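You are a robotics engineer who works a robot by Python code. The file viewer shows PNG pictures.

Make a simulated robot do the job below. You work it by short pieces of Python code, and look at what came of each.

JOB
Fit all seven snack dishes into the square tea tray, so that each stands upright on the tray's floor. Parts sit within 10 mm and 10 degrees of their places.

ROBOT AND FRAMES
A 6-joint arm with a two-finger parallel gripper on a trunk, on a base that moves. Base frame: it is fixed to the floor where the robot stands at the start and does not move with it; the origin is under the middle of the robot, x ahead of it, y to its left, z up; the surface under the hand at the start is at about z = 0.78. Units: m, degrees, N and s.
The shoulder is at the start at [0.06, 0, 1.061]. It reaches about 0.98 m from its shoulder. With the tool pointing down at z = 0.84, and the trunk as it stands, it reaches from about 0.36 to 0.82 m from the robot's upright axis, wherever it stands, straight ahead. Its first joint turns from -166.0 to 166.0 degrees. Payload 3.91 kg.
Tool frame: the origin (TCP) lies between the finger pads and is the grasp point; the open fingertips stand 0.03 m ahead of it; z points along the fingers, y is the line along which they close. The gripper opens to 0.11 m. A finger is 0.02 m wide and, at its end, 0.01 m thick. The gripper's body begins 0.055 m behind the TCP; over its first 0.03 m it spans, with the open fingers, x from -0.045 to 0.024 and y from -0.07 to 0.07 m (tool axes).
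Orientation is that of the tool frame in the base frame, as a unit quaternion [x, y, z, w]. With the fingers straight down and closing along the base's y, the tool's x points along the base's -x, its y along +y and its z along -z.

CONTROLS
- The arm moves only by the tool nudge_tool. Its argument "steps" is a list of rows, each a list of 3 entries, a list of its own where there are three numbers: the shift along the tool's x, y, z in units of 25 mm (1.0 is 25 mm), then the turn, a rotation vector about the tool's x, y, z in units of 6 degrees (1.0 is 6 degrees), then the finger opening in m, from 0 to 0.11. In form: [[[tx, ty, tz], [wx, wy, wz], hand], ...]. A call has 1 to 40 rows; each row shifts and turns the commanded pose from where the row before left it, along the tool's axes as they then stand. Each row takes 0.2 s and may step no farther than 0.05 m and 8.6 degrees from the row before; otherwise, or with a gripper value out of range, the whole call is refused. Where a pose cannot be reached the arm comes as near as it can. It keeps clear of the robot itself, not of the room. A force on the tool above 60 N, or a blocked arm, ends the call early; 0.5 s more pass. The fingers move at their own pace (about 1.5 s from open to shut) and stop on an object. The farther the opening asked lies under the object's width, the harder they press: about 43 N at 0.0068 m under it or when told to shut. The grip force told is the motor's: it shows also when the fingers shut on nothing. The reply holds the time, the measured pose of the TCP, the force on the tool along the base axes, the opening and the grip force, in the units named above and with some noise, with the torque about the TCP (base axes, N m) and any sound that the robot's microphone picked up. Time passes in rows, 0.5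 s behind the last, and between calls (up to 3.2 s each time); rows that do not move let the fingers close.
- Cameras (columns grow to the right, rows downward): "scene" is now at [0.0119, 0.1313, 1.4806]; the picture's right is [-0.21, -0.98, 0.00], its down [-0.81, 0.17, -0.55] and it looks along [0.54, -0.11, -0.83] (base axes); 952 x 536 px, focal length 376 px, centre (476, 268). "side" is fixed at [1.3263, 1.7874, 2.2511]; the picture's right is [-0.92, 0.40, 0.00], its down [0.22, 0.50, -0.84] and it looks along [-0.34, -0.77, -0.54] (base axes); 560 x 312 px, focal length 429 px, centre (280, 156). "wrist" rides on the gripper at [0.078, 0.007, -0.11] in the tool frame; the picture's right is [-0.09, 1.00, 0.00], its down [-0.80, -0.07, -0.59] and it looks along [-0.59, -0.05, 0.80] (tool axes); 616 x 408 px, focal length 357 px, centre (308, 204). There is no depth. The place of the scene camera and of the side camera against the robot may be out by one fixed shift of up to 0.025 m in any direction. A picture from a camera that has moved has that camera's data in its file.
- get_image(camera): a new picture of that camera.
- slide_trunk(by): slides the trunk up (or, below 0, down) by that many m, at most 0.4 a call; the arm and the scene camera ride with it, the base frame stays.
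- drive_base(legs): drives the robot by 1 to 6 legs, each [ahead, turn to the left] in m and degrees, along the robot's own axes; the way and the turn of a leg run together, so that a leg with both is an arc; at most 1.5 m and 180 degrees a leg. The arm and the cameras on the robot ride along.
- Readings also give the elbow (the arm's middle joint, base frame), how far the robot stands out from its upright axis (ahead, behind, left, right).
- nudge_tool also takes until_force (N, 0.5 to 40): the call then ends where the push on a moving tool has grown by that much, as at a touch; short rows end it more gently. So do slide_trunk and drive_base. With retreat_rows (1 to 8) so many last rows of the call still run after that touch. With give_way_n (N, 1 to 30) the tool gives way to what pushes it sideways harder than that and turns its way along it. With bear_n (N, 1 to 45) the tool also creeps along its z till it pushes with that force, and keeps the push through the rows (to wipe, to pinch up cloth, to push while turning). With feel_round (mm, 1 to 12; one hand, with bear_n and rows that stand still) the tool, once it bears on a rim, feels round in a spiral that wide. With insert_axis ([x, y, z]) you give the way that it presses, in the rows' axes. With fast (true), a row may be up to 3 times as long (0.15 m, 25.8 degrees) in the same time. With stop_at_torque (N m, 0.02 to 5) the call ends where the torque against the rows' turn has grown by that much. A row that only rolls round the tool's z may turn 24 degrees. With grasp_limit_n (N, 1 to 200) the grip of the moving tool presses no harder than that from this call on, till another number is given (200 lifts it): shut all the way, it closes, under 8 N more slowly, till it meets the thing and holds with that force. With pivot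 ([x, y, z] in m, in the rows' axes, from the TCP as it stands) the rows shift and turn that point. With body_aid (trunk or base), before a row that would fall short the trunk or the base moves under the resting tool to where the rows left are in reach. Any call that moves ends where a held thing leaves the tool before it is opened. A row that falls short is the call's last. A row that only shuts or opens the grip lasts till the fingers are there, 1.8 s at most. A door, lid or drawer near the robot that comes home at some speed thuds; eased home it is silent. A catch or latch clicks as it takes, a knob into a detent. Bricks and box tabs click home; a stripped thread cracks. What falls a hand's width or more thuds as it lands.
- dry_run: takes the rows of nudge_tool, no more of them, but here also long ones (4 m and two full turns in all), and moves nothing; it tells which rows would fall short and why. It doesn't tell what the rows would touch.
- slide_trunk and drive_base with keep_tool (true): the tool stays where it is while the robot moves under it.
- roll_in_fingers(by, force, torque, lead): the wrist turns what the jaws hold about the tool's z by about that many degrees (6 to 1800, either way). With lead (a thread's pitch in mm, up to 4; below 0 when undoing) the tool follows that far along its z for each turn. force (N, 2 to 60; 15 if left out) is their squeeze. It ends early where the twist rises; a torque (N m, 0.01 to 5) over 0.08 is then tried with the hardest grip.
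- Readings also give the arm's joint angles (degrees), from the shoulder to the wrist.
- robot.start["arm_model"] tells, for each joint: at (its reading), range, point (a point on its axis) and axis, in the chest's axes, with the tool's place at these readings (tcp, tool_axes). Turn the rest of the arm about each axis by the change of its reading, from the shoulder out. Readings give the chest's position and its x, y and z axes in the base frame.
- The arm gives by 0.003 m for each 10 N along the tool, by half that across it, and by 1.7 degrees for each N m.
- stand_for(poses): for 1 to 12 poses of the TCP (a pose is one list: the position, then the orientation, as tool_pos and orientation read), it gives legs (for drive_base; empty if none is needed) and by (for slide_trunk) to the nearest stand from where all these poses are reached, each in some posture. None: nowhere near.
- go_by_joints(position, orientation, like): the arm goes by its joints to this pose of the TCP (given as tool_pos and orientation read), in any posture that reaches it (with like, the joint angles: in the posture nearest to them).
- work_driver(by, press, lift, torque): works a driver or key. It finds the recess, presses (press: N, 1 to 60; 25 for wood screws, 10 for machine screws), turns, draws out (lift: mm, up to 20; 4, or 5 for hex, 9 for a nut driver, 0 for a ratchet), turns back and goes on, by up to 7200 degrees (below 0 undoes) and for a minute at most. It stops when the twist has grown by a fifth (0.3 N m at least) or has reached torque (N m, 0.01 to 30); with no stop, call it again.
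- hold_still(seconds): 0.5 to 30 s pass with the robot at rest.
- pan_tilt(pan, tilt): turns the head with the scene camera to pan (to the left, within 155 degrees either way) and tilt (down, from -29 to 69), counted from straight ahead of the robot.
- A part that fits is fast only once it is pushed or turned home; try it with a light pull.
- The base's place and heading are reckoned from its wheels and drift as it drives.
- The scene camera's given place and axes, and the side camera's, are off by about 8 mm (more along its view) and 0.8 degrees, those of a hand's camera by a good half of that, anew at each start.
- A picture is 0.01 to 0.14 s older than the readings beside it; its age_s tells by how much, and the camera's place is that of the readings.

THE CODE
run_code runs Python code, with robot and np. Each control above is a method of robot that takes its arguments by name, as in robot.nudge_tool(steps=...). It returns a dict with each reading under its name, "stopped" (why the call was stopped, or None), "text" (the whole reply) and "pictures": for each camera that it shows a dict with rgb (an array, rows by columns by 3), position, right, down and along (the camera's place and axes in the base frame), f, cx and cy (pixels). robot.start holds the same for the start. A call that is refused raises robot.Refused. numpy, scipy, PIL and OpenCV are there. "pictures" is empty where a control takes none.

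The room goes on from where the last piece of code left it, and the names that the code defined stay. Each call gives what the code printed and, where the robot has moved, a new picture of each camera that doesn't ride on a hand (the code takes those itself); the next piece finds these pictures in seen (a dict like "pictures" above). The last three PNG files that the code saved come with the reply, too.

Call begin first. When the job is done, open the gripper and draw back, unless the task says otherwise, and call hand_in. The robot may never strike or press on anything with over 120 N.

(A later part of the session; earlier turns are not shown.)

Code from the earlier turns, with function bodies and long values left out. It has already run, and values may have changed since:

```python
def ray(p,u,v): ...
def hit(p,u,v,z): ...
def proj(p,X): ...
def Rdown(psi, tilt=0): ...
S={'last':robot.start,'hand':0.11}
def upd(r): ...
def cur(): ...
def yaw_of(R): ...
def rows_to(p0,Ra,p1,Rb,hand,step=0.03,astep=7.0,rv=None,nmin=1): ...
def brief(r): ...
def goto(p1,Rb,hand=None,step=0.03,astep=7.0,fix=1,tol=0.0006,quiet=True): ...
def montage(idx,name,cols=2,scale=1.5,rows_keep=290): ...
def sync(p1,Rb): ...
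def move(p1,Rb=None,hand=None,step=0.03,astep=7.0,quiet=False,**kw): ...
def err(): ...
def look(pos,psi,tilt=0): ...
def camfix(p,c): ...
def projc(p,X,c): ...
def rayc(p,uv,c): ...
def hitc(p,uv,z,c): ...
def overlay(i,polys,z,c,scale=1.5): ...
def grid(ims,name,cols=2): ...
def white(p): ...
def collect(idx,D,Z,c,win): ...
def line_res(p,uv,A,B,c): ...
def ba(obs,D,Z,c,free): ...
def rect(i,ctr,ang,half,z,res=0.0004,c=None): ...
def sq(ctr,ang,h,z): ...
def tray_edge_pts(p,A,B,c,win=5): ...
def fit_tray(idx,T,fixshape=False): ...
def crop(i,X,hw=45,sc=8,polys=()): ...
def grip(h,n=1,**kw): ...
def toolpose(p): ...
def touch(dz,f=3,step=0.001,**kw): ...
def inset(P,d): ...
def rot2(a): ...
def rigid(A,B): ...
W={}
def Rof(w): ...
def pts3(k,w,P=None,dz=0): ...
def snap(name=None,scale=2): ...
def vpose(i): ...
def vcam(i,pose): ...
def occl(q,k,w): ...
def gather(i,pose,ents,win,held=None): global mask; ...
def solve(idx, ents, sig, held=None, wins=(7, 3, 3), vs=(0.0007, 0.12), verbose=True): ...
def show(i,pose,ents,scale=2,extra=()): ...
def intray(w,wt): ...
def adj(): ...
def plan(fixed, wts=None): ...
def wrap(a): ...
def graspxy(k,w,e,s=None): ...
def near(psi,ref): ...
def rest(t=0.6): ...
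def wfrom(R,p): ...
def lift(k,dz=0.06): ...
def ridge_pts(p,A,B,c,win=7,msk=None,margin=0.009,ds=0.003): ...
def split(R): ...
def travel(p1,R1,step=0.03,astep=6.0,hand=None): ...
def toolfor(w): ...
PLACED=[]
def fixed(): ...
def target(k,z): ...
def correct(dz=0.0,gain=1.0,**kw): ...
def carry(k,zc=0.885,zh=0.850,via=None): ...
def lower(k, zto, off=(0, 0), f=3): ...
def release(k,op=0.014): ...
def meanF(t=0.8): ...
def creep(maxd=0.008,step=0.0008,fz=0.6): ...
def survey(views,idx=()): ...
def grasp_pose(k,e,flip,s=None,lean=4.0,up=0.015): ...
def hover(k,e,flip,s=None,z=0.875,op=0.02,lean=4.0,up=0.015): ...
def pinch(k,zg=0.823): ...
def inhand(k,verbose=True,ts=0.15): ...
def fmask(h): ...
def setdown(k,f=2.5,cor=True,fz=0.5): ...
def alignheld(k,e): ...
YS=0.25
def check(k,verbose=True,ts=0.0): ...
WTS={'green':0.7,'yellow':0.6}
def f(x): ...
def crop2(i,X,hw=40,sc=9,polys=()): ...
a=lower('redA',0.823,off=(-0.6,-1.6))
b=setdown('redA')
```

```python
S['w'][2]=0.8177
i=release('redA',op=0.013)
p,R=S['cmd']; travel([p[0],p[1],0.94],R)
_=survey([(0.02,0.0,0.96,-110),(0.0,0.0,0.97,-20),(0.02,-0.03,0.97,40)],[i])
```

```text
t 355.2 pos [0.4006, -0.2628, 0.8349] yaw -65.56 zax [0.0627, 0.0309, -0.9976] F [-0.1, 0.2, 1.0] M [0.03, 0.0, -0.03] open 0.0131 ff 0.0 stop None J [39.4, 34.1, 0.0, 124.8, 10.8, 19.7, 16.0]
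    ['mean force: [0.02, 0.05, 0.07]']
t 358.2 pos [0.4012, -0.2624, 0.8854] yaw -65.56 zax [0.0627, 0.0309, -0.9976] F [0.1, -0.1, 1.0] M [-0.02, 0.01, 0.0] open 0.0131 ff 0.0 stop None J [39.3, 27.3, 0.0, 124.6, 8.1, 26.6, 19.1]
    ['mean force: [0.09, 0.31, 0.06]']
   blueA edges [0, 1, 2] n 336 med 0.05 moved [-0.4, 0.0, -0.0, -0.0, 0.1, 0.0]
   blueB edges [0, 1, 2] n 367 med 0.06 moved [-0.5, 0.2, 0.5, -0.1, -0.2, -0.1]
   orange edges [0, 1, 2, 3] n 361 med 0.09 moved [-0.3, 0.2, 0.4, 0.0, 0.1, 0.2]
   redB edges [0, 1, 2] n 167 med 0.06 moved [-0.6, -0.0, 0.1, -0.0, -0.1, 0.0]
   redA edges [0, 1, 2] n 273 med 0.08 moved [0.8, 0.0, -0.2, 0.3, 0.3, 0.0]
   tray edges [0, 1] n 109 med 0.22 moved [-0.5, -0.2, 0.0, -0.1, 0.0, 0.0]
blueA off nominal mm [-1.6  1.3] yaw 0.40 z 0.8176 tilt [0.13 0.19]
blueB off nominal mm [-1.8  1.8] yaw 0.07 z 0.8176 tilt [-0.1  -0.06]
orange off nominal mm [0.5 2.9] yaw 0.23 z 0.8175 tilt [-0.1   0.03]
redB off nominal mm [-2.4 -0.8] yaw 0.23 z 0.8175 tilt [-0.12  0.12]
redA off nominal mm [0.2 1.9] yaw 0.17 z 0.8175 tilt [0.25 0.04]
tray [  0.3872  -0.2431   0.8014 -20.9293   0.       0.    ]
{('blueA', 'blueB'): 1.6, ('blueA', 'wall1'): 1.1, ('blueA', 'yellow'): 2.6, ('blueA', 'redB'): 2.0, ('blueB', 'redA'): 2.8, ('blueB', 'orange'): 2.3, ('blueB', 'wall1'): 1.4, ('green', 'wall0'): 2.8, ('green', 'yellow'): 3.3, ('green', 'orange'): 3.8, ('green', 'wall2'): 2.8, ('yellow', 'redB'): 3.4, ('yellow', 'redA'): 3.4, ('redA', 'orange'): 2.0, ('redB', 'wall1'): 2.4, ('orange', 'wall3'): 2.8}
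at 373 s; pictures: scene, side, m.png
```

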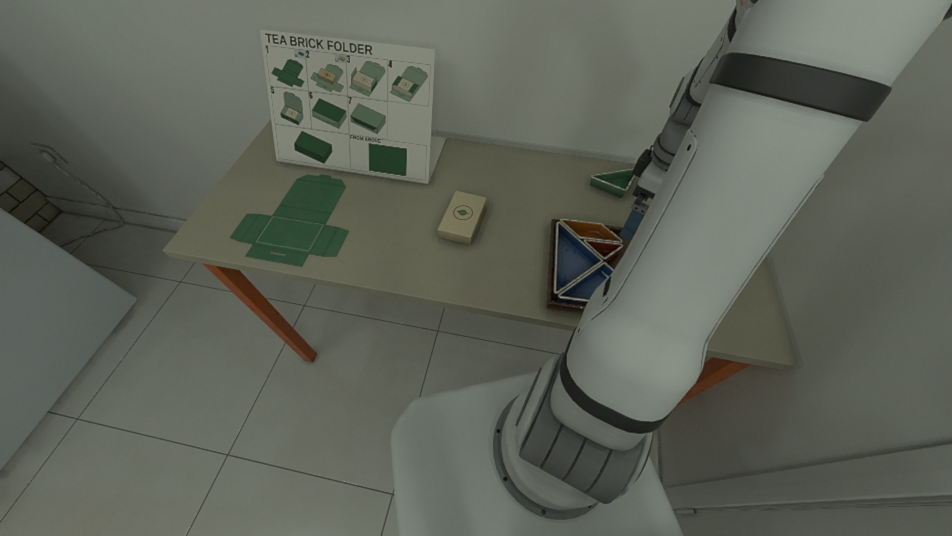

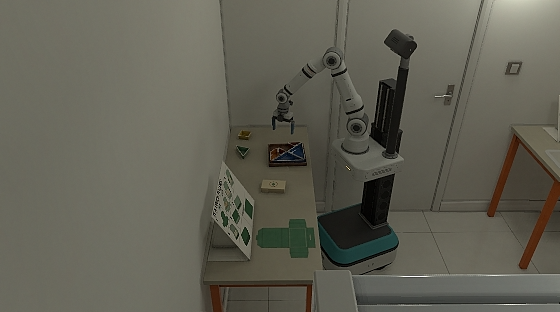

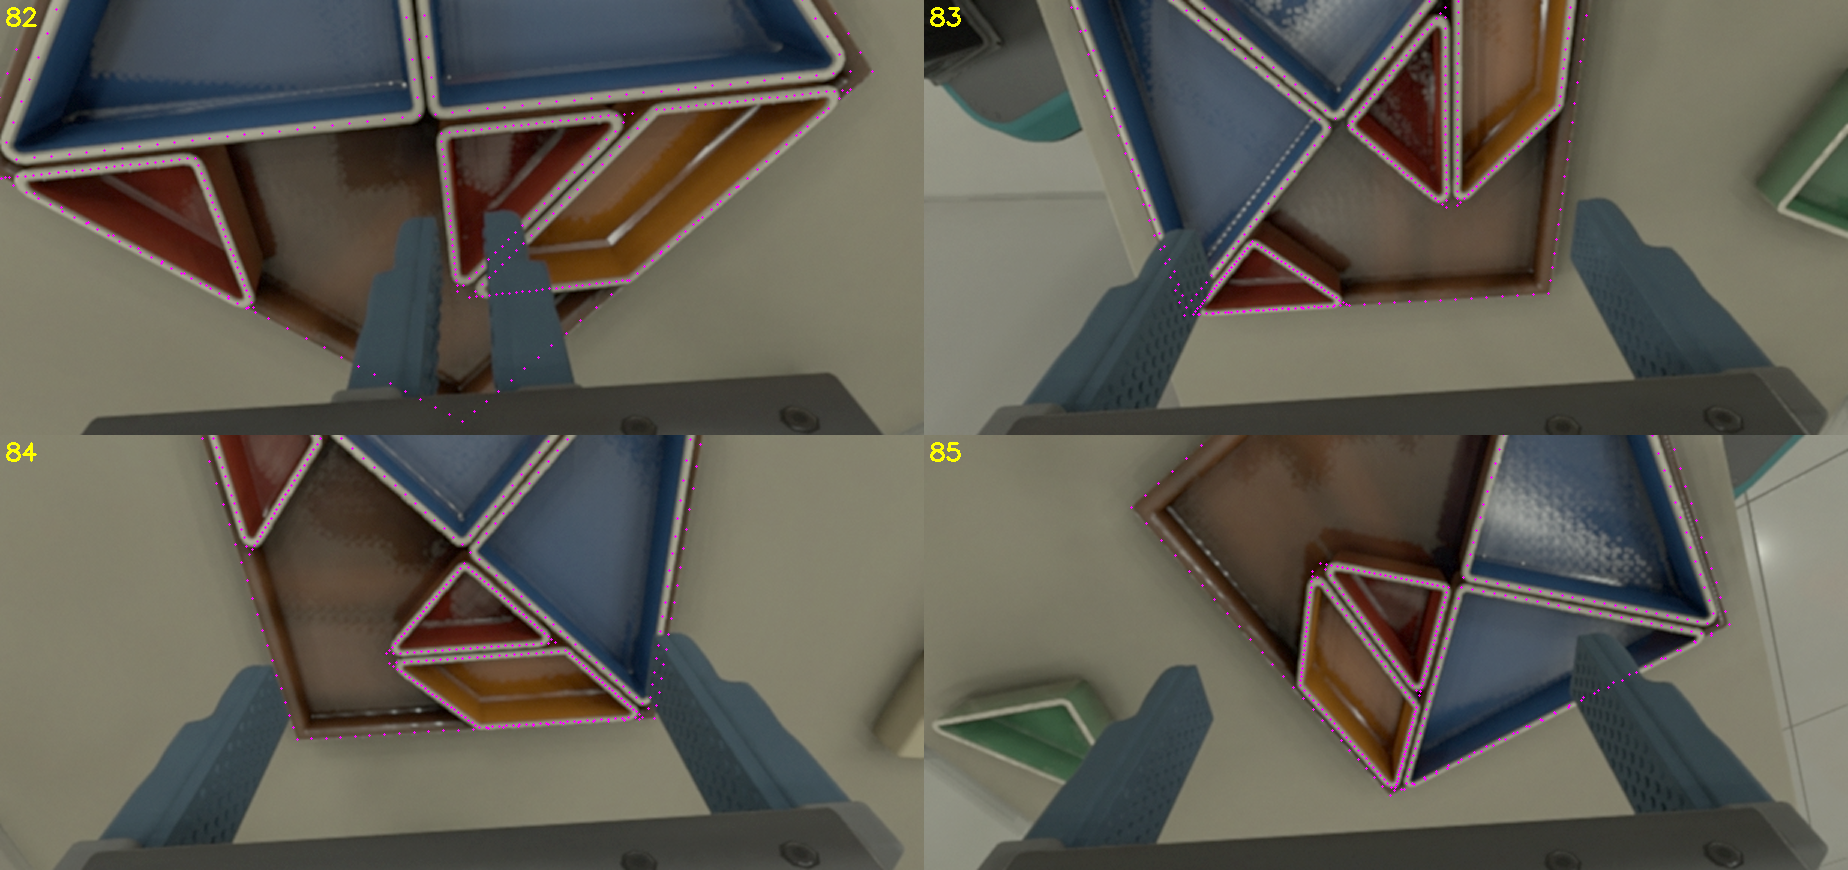

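```python
def check(k,verbose=True,ts=0.0):
    i=snap(); tp,R=vpose(i); Rh,ph=S['heldP']; w=wfrom(R*Rh,tp+R.apply(ph))
    ents={k:w,'tray':W['tray'],**{j:W[j] for j in PLACED}}
    # first the camera against the placed dishes and tray, then the held dish against that camera
    E,V,ob=solve([i],ents,{k:[0.0015,0.0015,0.001,YS,ts,ts]},held=k,wins=(5,3,3),vs=(0.0008,0.15),verbose=verbose)
    tp,R=V[i]; w=wfrom(R*Rh,tp+R.apply(ph)); dv=E[k]-w; dv[3]=wrap(dv[3]); S['held']=S['heldP']
    print('held: seen minus kept',(dv*[1e3,1e3,1e3,1,1,1])[:4].round(2))
    E[k]=w; t=target(k,w[2]); d=t-w; d[3]=wrap(d[3]); d[4:]=0
    S['d']=d; S['w']=w
    G=plan({**fixed(),k:intray(w,W['tray'])},WTS)[1]
    print('rim z %.4f'%w[2],'to target mm/deg',(d*[1e3,1e3,1e3,1,1,1])[[0,1,3]].round(2).tolist(),'tilt',w[4:].round(2),'true-cmd',((tp-S['cmd'][0])*1e3).round(1))
    print('   gaps',{a if a!=k else b:v for (a,b),v in G.items() if k in(a,b)})
    return show(i,V[i],E)
travel([0.45,-0.42,0.95],-60,hand=0.02)
hover('yellow',2,0,op=0.02)
```

```text
yellow edges [0, 1, 2, 3] n 73 med 0.07 moved [1.4, -0.2, 0.6, 0.2, 0.0, 0.0]
grasp [ 0.5154 -0.5454] -127.5 shift [1.2 0.2] rim z 0.8086 J [50.6, 58.5, 0.0, 62.6, 1.3, 55.1, 76.3]
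at 384 s; pictures: scene, side, a.png
```

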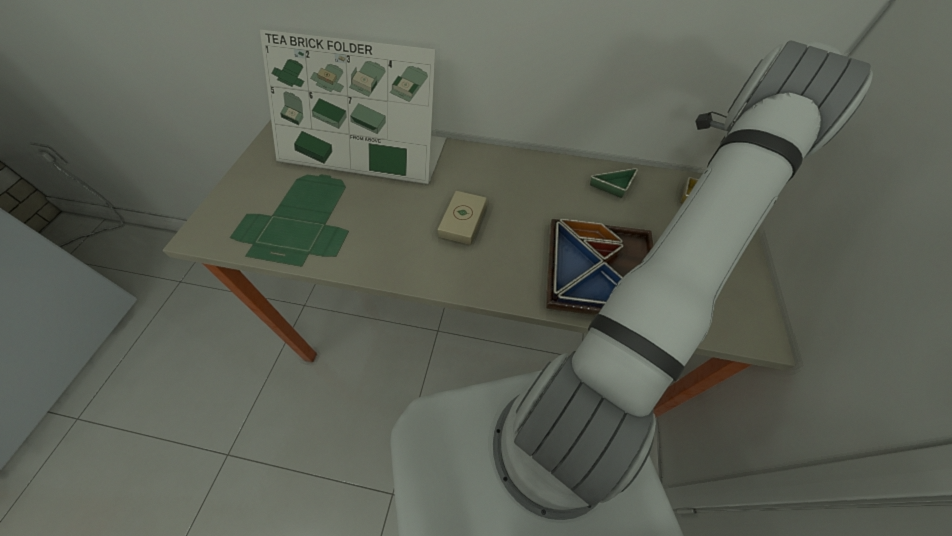

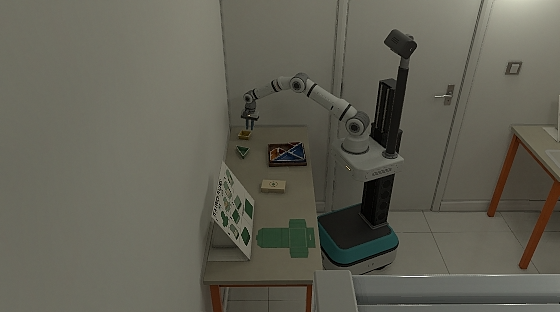

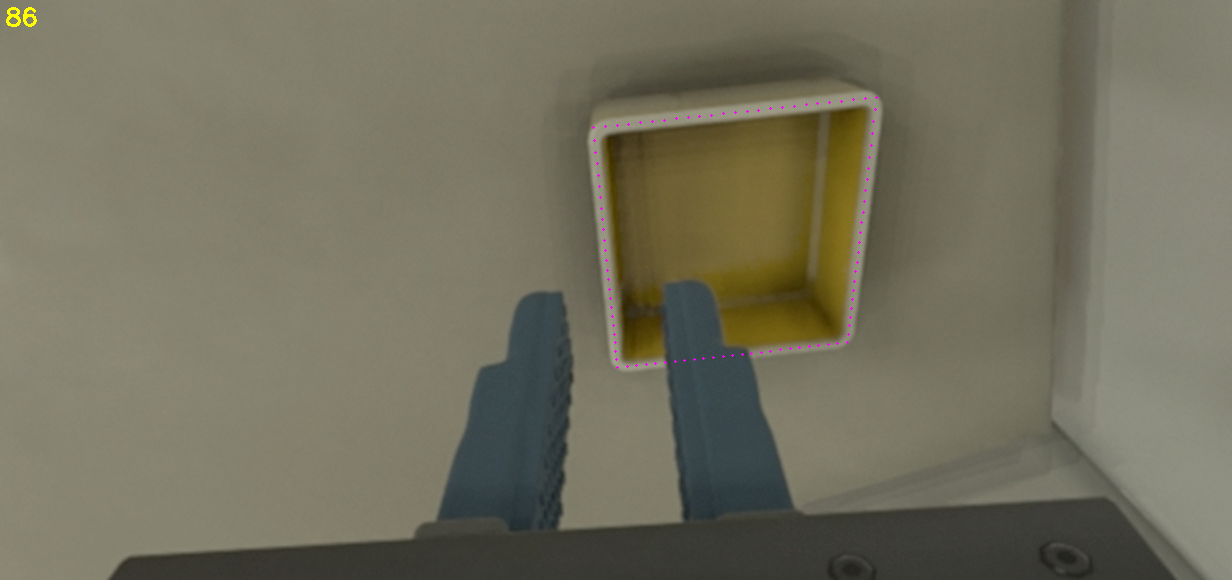

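```python
a=pinch('yellow',0.8235); b=lift('yellow',0.025); grid([a,b],'a.png',1)
```

```text
t 387.2 pos [0.5157, -0.5453, 0.823] yaw -127.63 zax [0.0561, -0.037, -0.9977] F [0.5, -0.1, 0.0] M [-0.01, 0.0, 0.03] open 0.0205 ff 0.1 stop None J [50.5, 62.8, 0.0, 62.4, 1.4, 51.1, 76.3]
    ["joints allow a turn about the tool's z of: [90.0, -250.0]"]
t 388.8 pos [0.515, -0.5452, 0.8234] yaw -127.64 zax [0.0569, -0.0433, -0.9974] F [-0.2, -0.8, 1.1] M [-0.04, 0.0, 0.0] open 0.0032 ff 43.1 stop None J [50.4, 62.7, 0.0, 62.5, 1.1, 50.9, 76.6]
    ['mean force: [-0.09, -0.43, 0.84]']
   yellow edges [0, 1, 2, 3] n 56 med 0.05 moved [-0.3, 0.3, -1.4, -0.0, 0.0, -0.0]
held tilt [-0.07  0.02] centre in tool [ 0.1 33.4 18.7]
t 391.8 pos [0.5159, -0.5455, 0.848] yaw -127.64 zax [0.0534, -0.0406, -0.9978] F [-0.3, 0.2, -0.1] M [0.01, 0.05, 0.02] open 0.0032 ff 43.1 stop None J [50.4, 60.6, 0.0, 62.8, 1.1, 52.8, 76.6]
    ['mean force: [-0.37, -0.01, -1.05]']
   yellow edges [0, 1, 2, 3] n 54 med 0.05 moved [0.1, -0.3, -0.4, -0.1, -0.0, 0.0]
held tilt [0.07 0.16] centre in tool [-0.1 33.6 19.1]
at 392 s; pictures: scene, side, a.png
```

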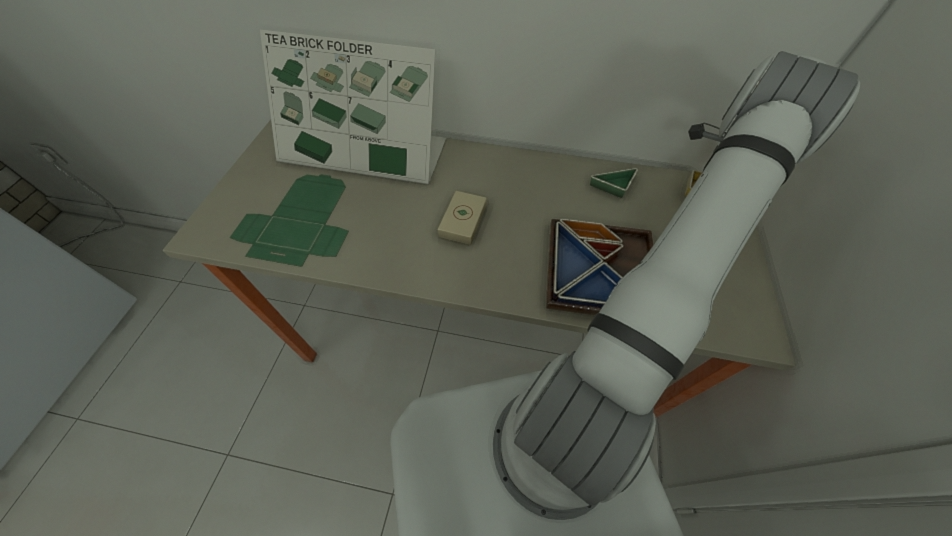

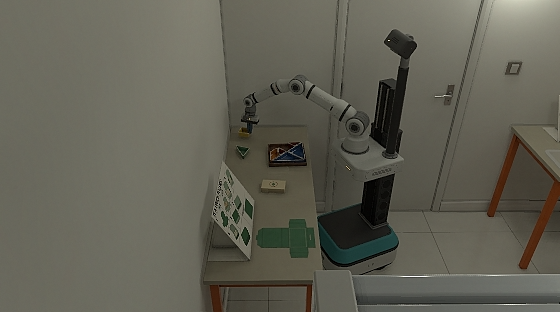

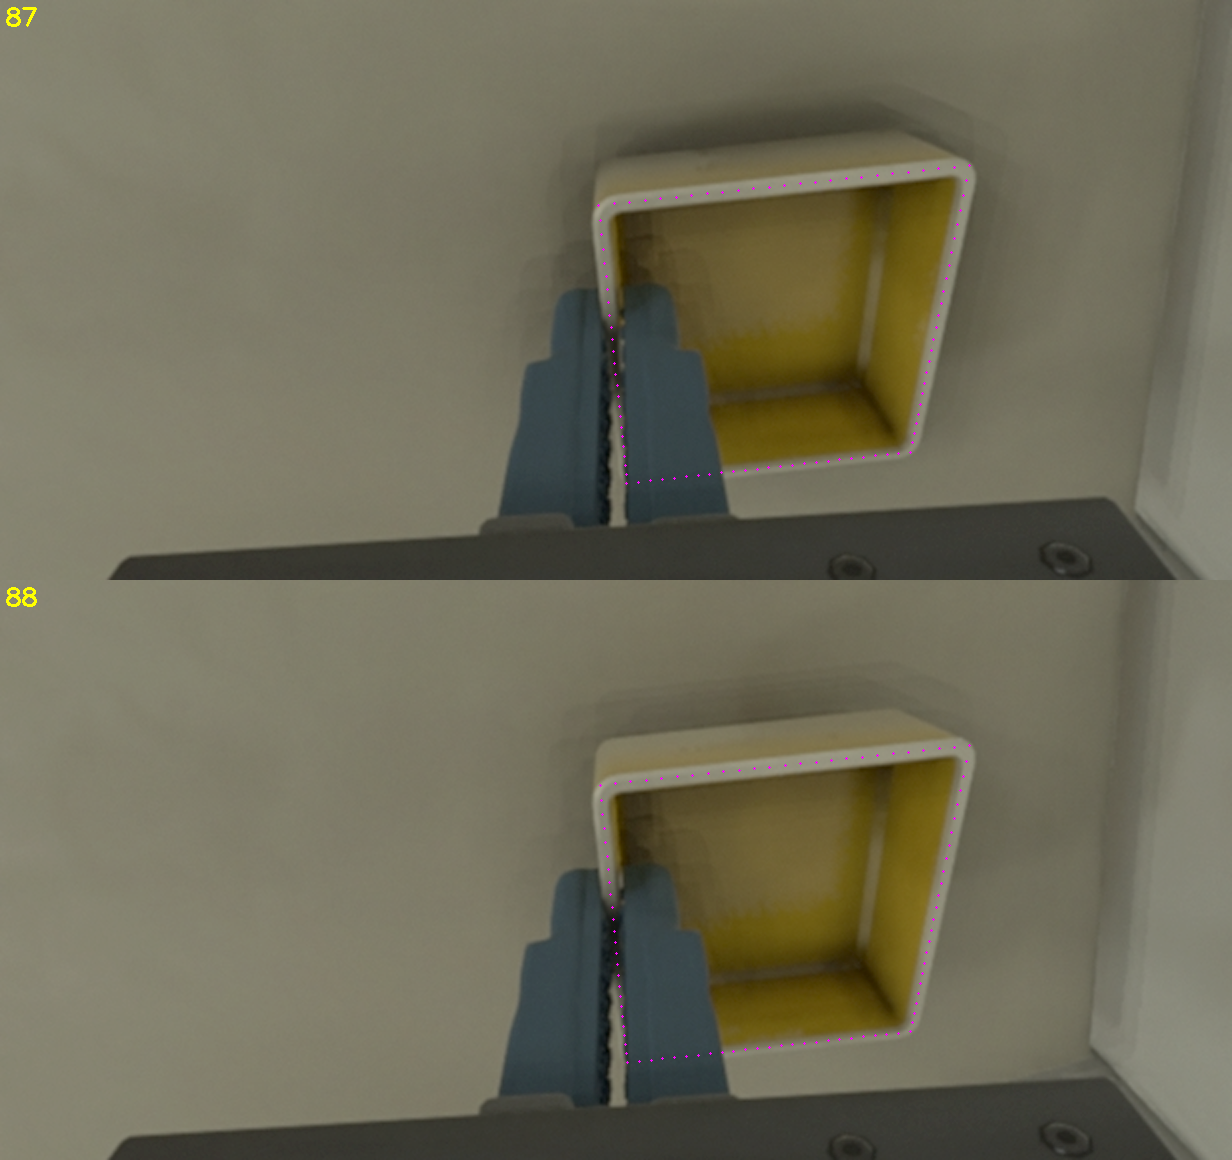

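```python
alignheld('yellow',2); S['heldP']=S['held']
a=carry('yellow',zc=0.89,zh=0.855,via=(0.45,-0.43,-115)); grid([a],'a.png',1)
```

```text
edge angle in tool 0.10
t 404.6 pos [0.3829, -0.3223, 0.8718] yaw 24.01 zax [-0.025, 0.06, -0.9979] F [0.6, 0.4, -1.5] M [-0.04, 0.01, -0.01] open 0.0032 ff 42.9 stop None J [45.6, 32.9, 0.0, 116.7, 2.6, 34.0, -71.8]
    ['mean force: [-0.01, 0.11, -1.13]']
([0.7, 0.2, 0.1], [-0.21, -0.22, -0.06])
   yellow edges [0, 1, 2, 3] n 46 med 0.13 moved [0.1, 0.4, 0.1, -0.0, 0.0, 0.0]
   tray edges [1] n 9 med 0.23 moved [0.0, 0.0, 0.0, 0.0, 0.0, 0.0]
   blueA edges [0, 1, 2] n 47 med 0.06 moved [0.0, 0.0, 0.0, 0.0, 0.0, 0.0]
   blueB edges [0, 1, 2] n 54 med 0.09 moved [0.0, 0.0, 0.0, 0.0, 0.0, 0.0]
   redB edges [0, 1, 2] n 30 med 0.09 moved [0.0, 0.0, 0.0, 0.0, 0.0, 0.0]
   redA edges [2] n 6 med 0.28 moved [0.0, 0.0, 0.0, 0.0, 0.0, 0.0]
held: seen minus kept [-0.09 -0.01  0.17 -0.08]
rim z 0.8554 to target mm/deg [-0.7, -0.76, 0.09] tilt [-0.14 -0.13] true-cmd [0.6 0.8 0.5]
   gaps {'blueA': 2.2, 'green': 3.5, 'redB': 4.3, 'redA': 2.4}
at 405 s; pictures: scene, side, a.png
```

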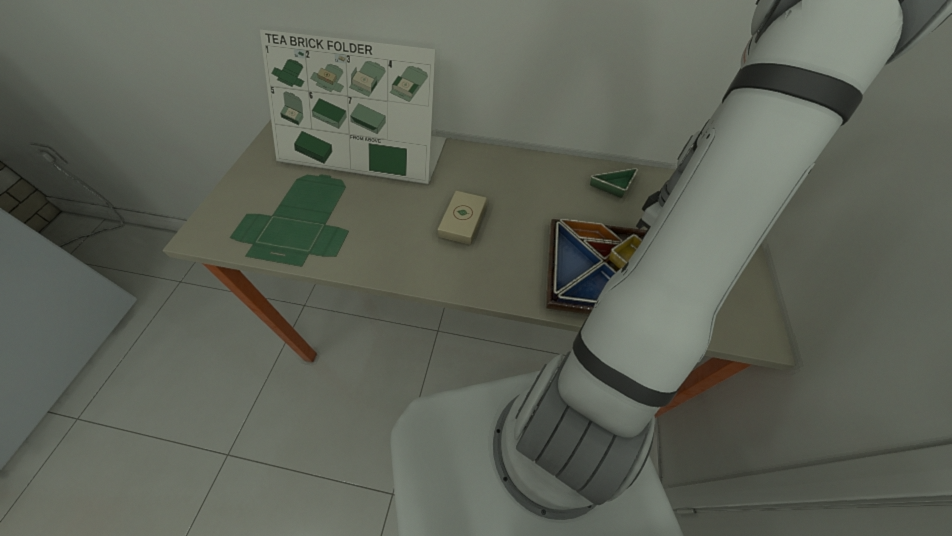

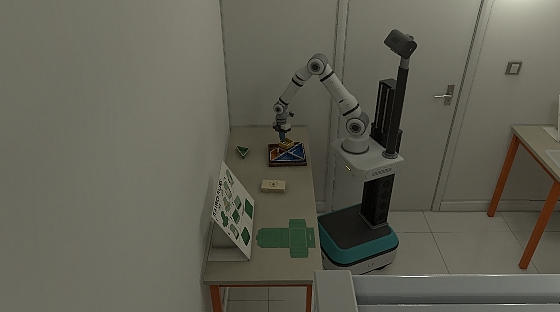

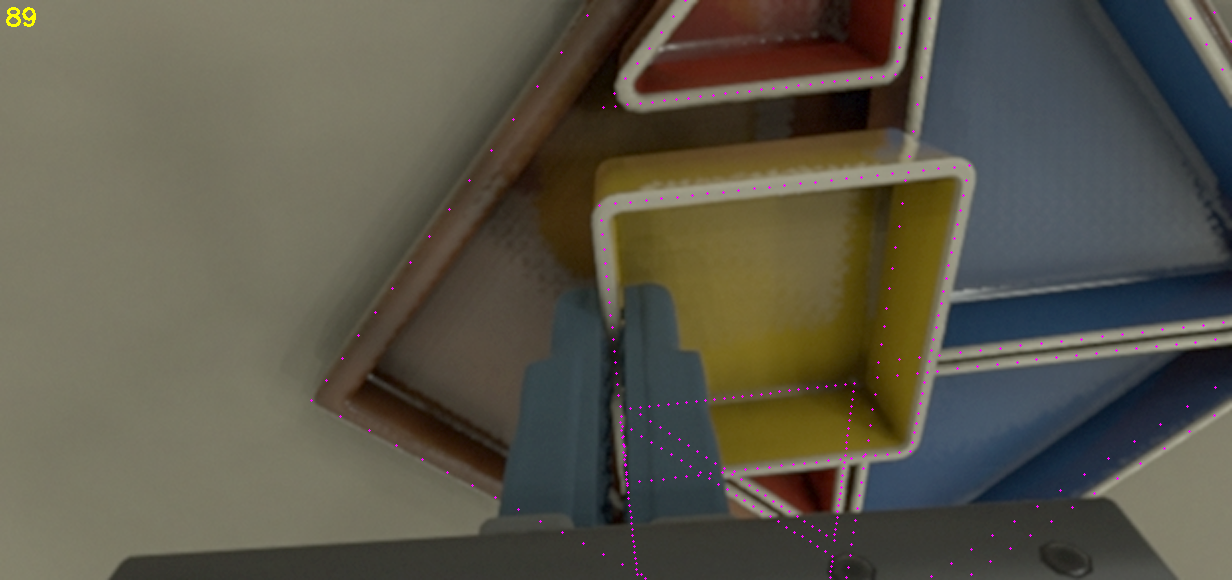

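```python
WTS={'green':0.9,'yellow':0.2}
_=check('yellow',verbose=False)
a=lower('yellow',0.824,off=(0.4,-0.4))
assert abs(S['w'][2]-0.824)<0.002
b=setdown('yellow'); grid([a,b],'a.png',1)
```

```text
held: seen minus kept [-0.1   0.01  0.18 -0.07]
rim z 0.8553 to target mm/deg [-0.8, -0.52, 0.09] tilt [-0.13 -0.13] true-cmd [0.6 0.8 0.4]
   gaps {'blueA': 2.2, 'green': 3.3, 'redB': 4.3, 'redA': 2.4}
t 408.7 pos [0.3824, -0.3229, 0.8396] yaw 24.01 zax [-0.025, 0.06, -0.9979] F [0.6, 1.0, -0.7] M [0.03, 0.02, 0.0] open 0.0032 ff 43.0 stop None J [45.7, 36.8, 0.0, 116.7, 2.9, 30.1, -72.2]
    ["joints allow a turn about the tool's z of: [240.0, -100.0]"]
mean ['mean force: [0.26, -0.04, -1.22]'] [-0.05, 0.0, -0.01]
   yellow edges [0, 1, 2, 3] n 41 med 0.09 moved [-0.1, 0.6, 0.2, -0.1, 0.0, 0.0]
   tray edges [1] n 5 med 1.12 moved [0.0, 0.0, 0.0, 0.0, 0.0, 0.0]
   blueA edges [0, 2] n 36 med 0.06 moved [0.0, 0.0, 0.0, 0.0, 0.0, 0.0]
   blueB edges [0, 2] n 31 med 0.09 moved [0.0, 0.0, 0.0, 0.0, 0.0, 0.0]
   redB edges [0, 1] n 14 med 0.08 moved [0.0, 0.0, 0.0, 0.0, 0.0, 0.0]
   redA edges [2] n 3 med 0.96 moved [0.0, 0.0, 0.0, 0.0, 0.0, 0.0]
held: seen minus kept [-0.09  0.07 -0.06 -0.05]
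rim z 0.8235 to target mm/deg [0.16, 0.12, 0.01] tilt [-0.08 -0.12] true-cmd [ 0.2  1.1 -0. ]
   gaps {'blueA': 2.4, 'green': 3.2, 'redB': 3.2, 'redA': 3.5}
before [ 0.07  0.01 -1.11] [-0.02, -0.01, 0.02]
t 412.7 pos [0.3831, -0.3231, 0.8334] yaw 24.04 zax [-0.0274, 0.0616, -0.9977] F [0.5, -0.4, -0.3] M [0.0, 0.08, 0.0] open 0.0032 ff 42.5 stop stopped in row 9: the force on the tool changed by as much as was asked; the commanded pose now lies on the row's line, as far along as the tool got J [45.7, 37.6, 0.0, 116.5, 2.8, 29.6, -72.2]
    ["joints allow a turn about the tool's z of: [240.0, -100.0]", "stopped in row 9: the force on the tool changed by as much as was asked; the commanded pose now lies on the row's line, as far along as the tool got"]
after touch [0.23 0.29 0.92] [0.01, 0.06, 0.03]
   yellow edges [0, 1, 2, 3] n 52 med 0.12 moved [-0.2, 0.7, 1.2, -0.0, 0.0, 0.0]
   tray edges [1] n 3 med 0.90 moved [0.0, 0.0, 0.0, 0.0, 0.0, 0.0]
   blueA edges [0, 2] n 59 med 0.04 moved [0.0, 0.0, 0.0, 0.0, 0.0, 0.0]
   blueB edges [2] n 26 med 0.09 moved [0.0, 0.0, 0.0, 0.0, 0.0, 0.0]
   redB edges [0, 1, 2] n 35 med 0.09 moved [0.0, 0.0, 0.0, 0.0, 0.0, 0.0]
   redA edges [0] n 12 med 0.19 moved [0.0, 0.0, 0.0, 0.0, 0.0, 0.0]
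held: seen minus kept [-0.41  0.03  0.9  -0.01]
rim z 0.8173 to target mm/deg [0.06, 0.09, 0.06] tilt [-0.04  0.11] true-cmd [0.2 1.  0.6]
   gaps {'blueA': 2.4, 'green': 3.2, 'redB': 3.2, 'redA': 3.4}
at 413 s; pictures: scene, side, a.png
```

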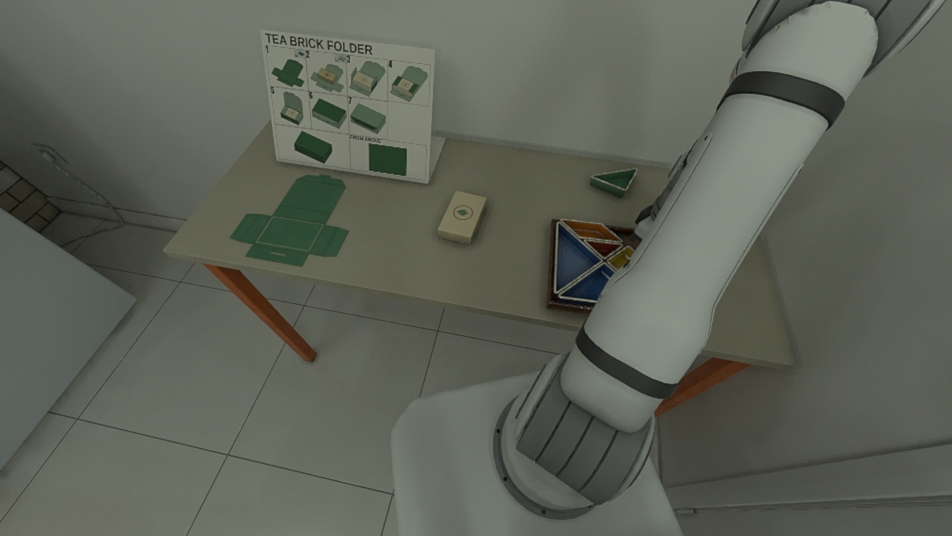

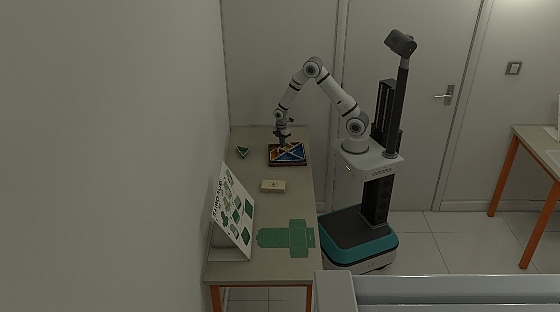

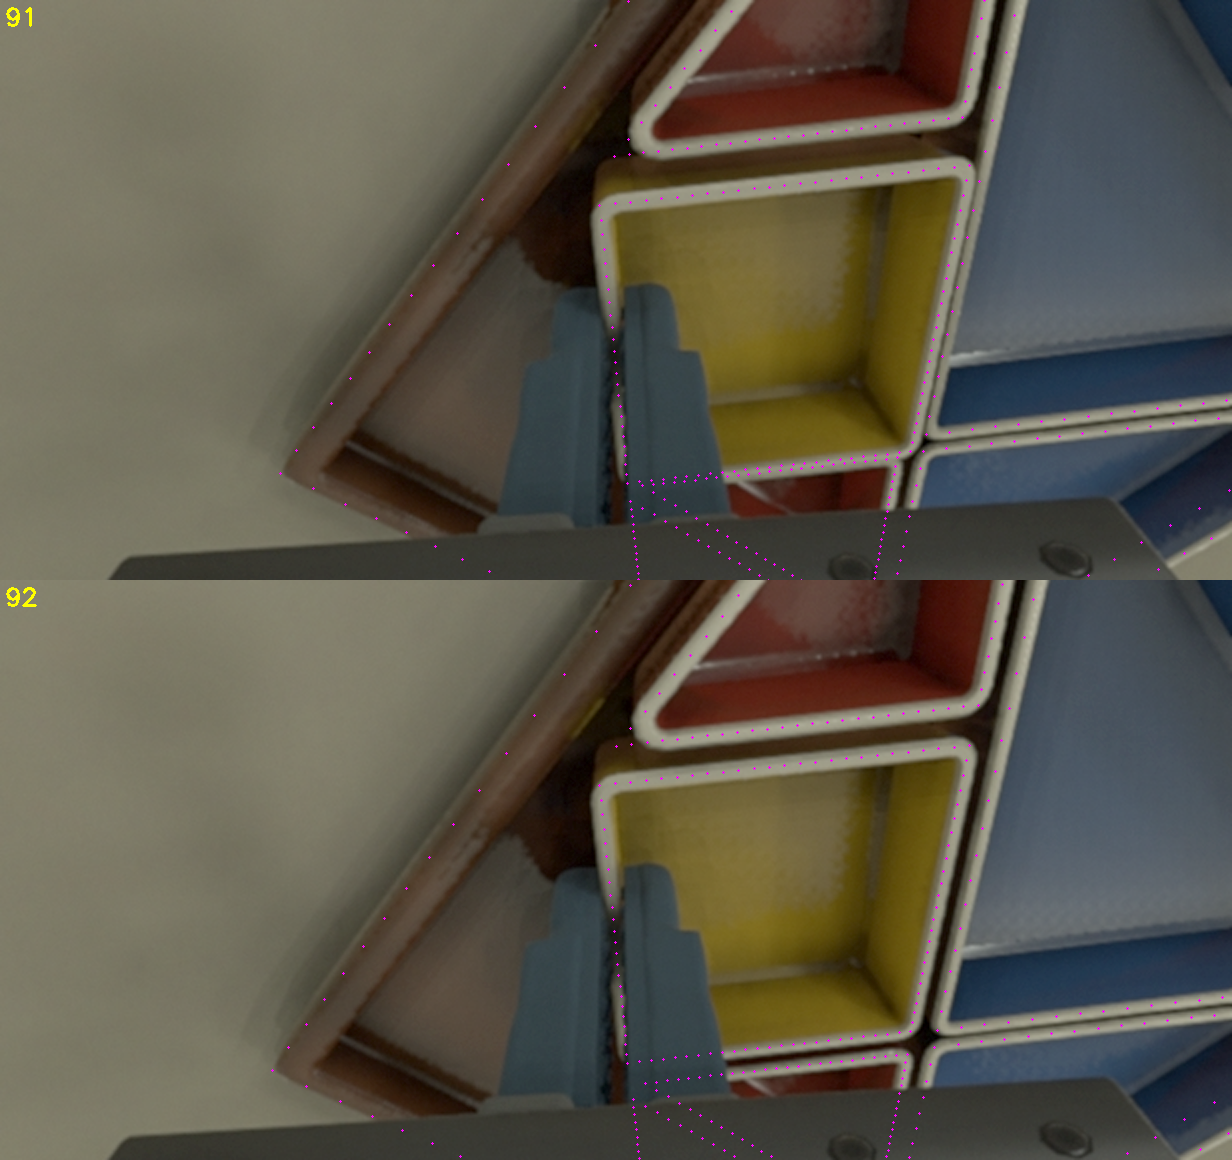

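```python
i=release('yellow',op=0.014)
p,R=S['cmd']; travel([p[0],p[1],0.94],R)
_=survey([(0.04,-0.05,0.95,60),(0.01,-0.03,0.96,-20),(0.03,-0.02,0.96,-100)],[i])
hover('green',0,0,op=0.02,up=0.022)
```

```text
t 414.6 pos [0.3831, -0.323, 0.8332] yaw 24.04 zax [-0.0274, 0.0616, -0.9977] F [0.0, -0.1, 0.2] M [0.0, 0.02, 0.04] open 0.0142 ff 0.0 stop None J [45.7, 37.6, 0.0, 116.5, 2.8, 29.5, -72.2]
    ['mean force: [-0.07, -0.06, 0.37]']
t 417.7 pos [0.3816, -0.3235, 0.883] yaw 24.04 zax [-0.0274, 0.0616, -0.9977] F [0.1, 0.0, 0.6] M [-0.01, -0.01, -0.01] open 0.0142 ff 0.0 stop None J [45.7, 31.5, 0.0, 116.5, 2.4, 35.7, -71.7]
    ['mean force: [0.08, -0.23, -0.22]']
   blueA edges [0, 1, 2] n 321 med 0.08 moved [0.3, -0.3, 0.0, -0.1, -0.3, -0.3]
   blueB edges [0, 1, 2] n 314 med 0.06 moved [0.2, -0.5, 0.0, 0.2, 0.1, 0.3]
   orange edges [0, 1, 2, 3] n 259 med 0.06 moved [0.1, -0.5, 0.2, -0.1, 0.2, 0.4]
   redB edges [0, 1, 2] n 132 med 0.09 moved [0.3, -0.2, 0.4, -0.0, 0.5, 0.1]
   redA edges [0, 1, 2] n 230 med 0.09 moved [0.2, -0.3, 0.1, 0.0, -0.0, 0.3]
   yellow edges [0, 1, 2, 3] n 313 med 0.11 moved [0.1, -0.3, 0.8, -0.0, 0.2, -0.0]
   tray edges [0, 1] n 95 med 0.02 moved [0.1, -0.1, 0.0, 0.1, 0.0, 0.0]
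blueA off nominal mm [-1.4  1.3] yaw 0.24 z 0.8176 tilt [-0.14 -0.1 ]
blueB off nominal mm [-1.4  1.5] yaw 0.14 z 0.8176 tilt [0.03 0.26]
orange off nominal mm [0.7 2.4] yaw 0.01 z 0.8177 tilt [0.13 0.38]
redB off nominal mm [-2.3 -0.7] yaw 0.11 z 0.8179 tilt [0.34 0.18]
redA off nominal mm [0.4 1.8] yaw 0.08 z 0.8176 tilt [0.23 0.33]
yellow off nominal mm [-1.   0.3] yaw -0.20 z 0.8181 tilt [ 0.16 -0.01]
tray [  0.3873  -0.2432   0.8014 -20.8223   0.       0.    ]
{('blueA', 'blueB'): 1.6, ('blueA', 'wall1'): 1.6, ('blueA', 'yellow'): 2.3, ('blueA', 'redB'): 2.0, ('blueB', 'redA'): 2.7, ('blueB', 'orange'): 2.6, ('blueB', 'wall1'): 1.6, ('green', 'wall0'): 2.9, ('green', 'yellow'): 3.1, ('green', 'orange'): 3.5, ('green', 'wall2'): 2.9, ('yellow', 'redB'): 3.0, ('yellow', 'redA'): 3.5, ('redA', 'orange'): 1.9, ('redB', 'wall1'): 2.6, ('orange', 'wall3'): 2.7}
   green edges [0, 1, 2] n 97 med 0.09 moved [0.9, -0.9, -0.1, 0.2, 0.0, 0.0]
grasp [ 0.6014 -0.4072] -44.0 shift [ 0.3 -1.3] rim z 0.8079 J [38.0, 54.9, 0.0, 70.0, 5.1, 54.7, 3.3]
at 437 s; pictures: scene, side, m.png, a.png
```

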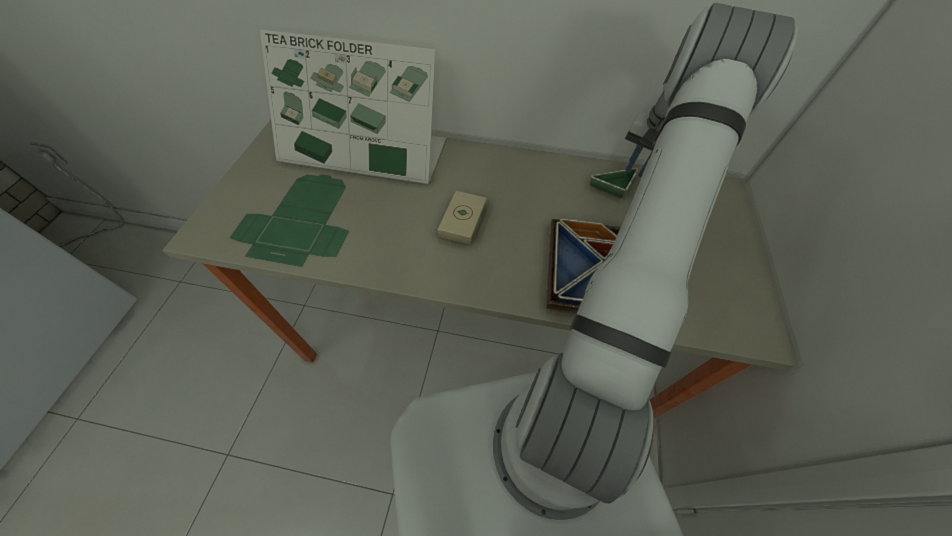

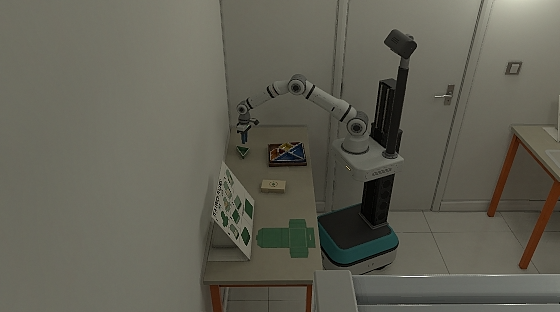

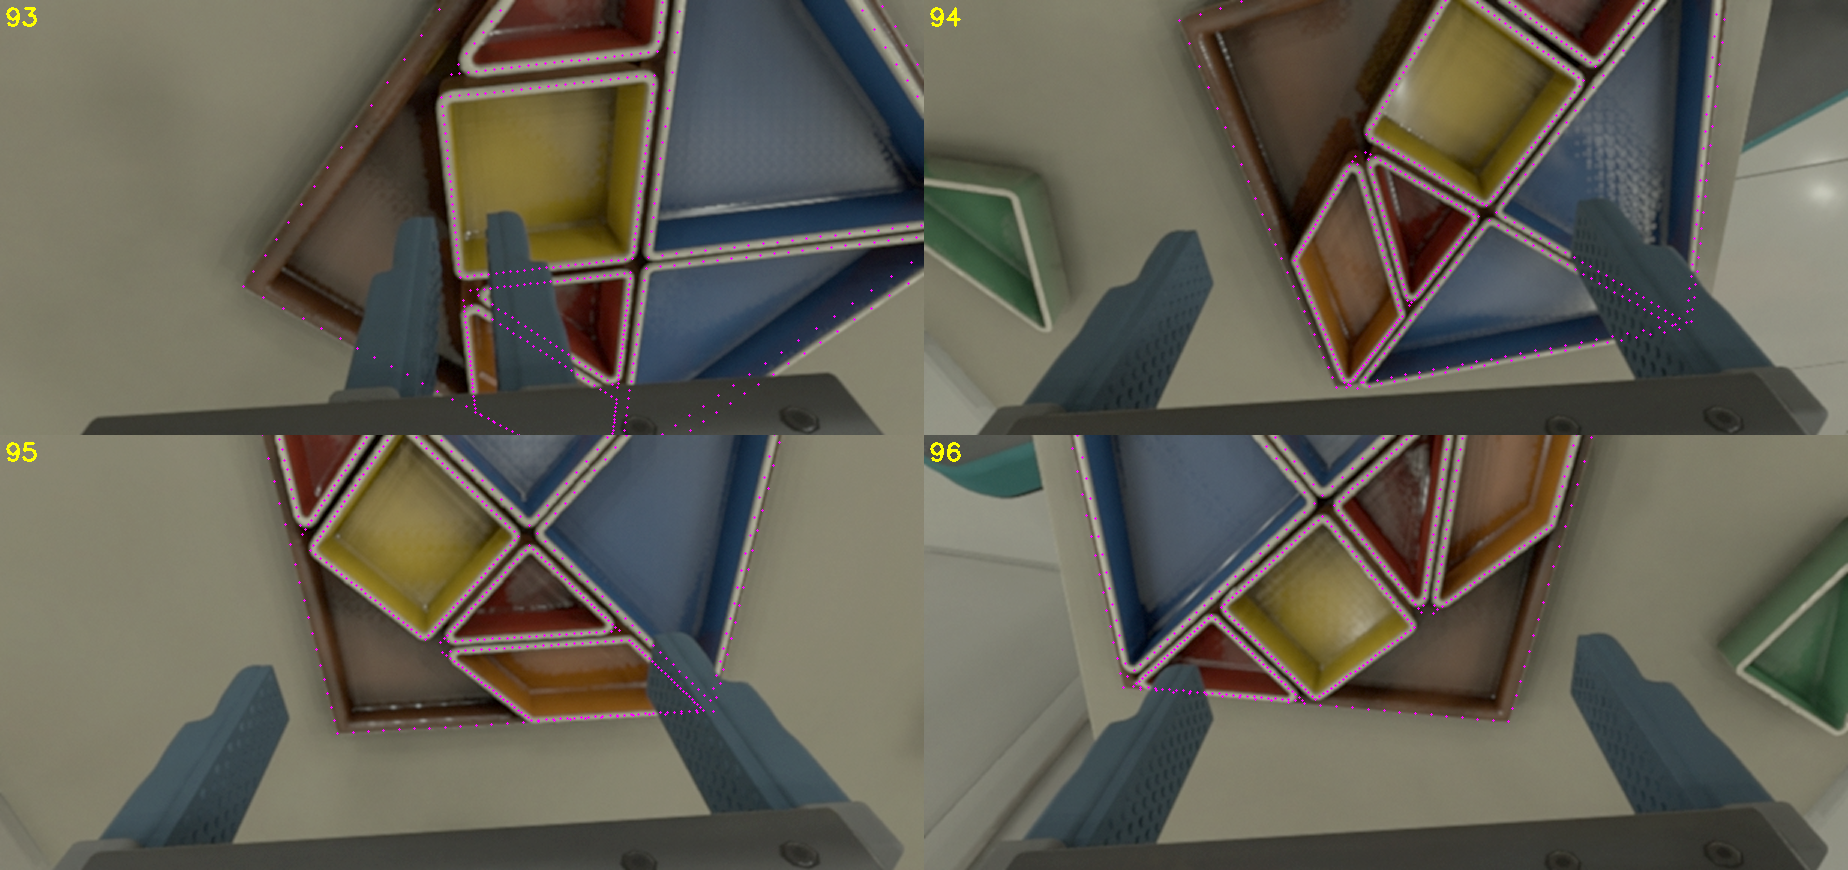

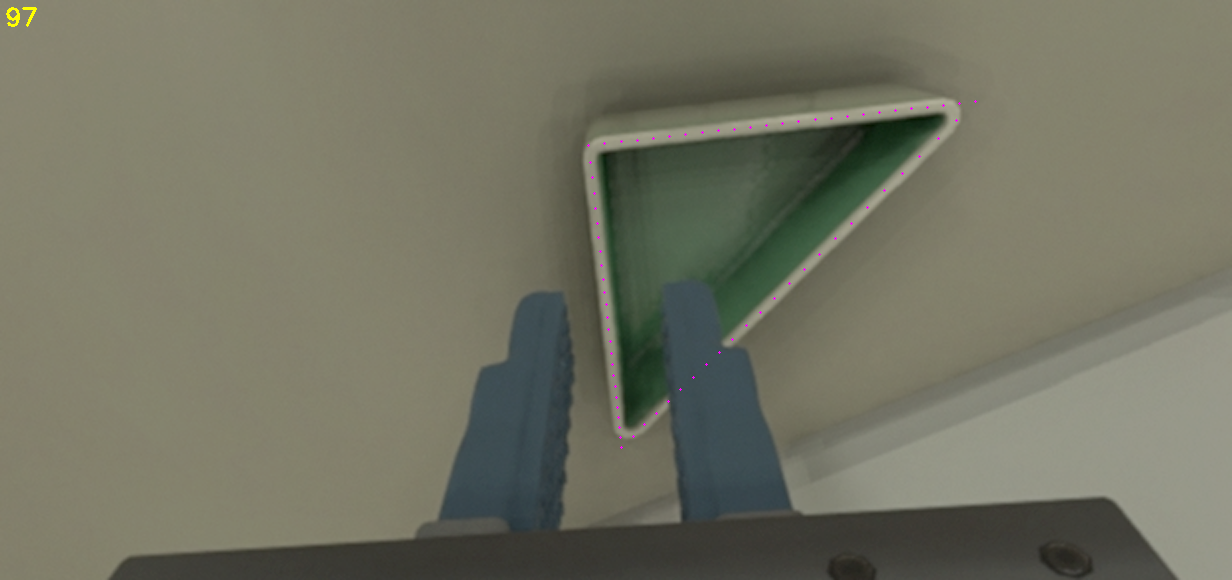

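```python
a=pinch('green',0.8295); b=lift('green',0.016); r=rest(2.0); keep=S['held']; i,v,E=inhand('green',ts=2.0); S['held']=keep; grid([a,b],'a.png',1)
```

```text
t 439.5 pos [0.6036, -0.4083, 0.8284] yaw -44.35 zax [0.0516, 0.0524, -0.9973] F [0.4, 0.9, -0.2] M [-0.03, -0.02, 0.04] open 0.0202 ff 0.1 stop None J [38.2, 59.1, 0.0, 69.3, 5.3, 51.2, 2.7]
    ["joints allow a turn about the tool's z of: [170.0, -170.0]"]
t 441.1 pos [0.6036, -0.4083, 0.8289] yaw -43.84 zax [0.0524, 0.05, -0.9974] F [-0.1, -0.1, 1.0] M [-0.03, 0.04, -0.01] open 0.0031 ff 43.0 stop None J [38.2, 59.1, 0.0, 69.3, 5.3, 51.3, 2.3]
    ['mean force: [0.23, -0.08, 0.44]']
   green edges [0, 1, 2] n 66 med 0.07 moved [-0.8, 0.3, -1.1, -0.2, -0.0, -0.0]
held tilt [ 0.08 -0.09] centre in tool [ 0.8 31.  24.9]
t 443.8 pos [0.6031, -0.4058, 0.8452] yaw -43.73 zax [0.0506, 0.0508, -0.9974] F [-0.4, 0.6, -2.0] M [-0.03, -0.03, -0.01] open 0.0031 ff 43.3 stop None J [38.1, 57.5, 0.0, 69.6, 5.2, 52.5, 2.6]
    ['mean force: [-0.09, -0.14, -0.88]']
   green edges [0, 1, 2] n 66 med 0.07 moved [-0.0, 0.0, -0.0, 0.1, -0.0, -0.0]
held tilt [ 0.05 -0.07] centre in tool [ 0.8 31.  24.9]
   green edges [1, 2] n 63 med 0.05 moved [0.0, -0.1, -0.0, -0.1, -0.3, -0.2]
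held tilt [-0.27 -0.26] centre in tool [ 0.8 31.  24.9]
at 446 s; pictures: scene, side, a.png
```

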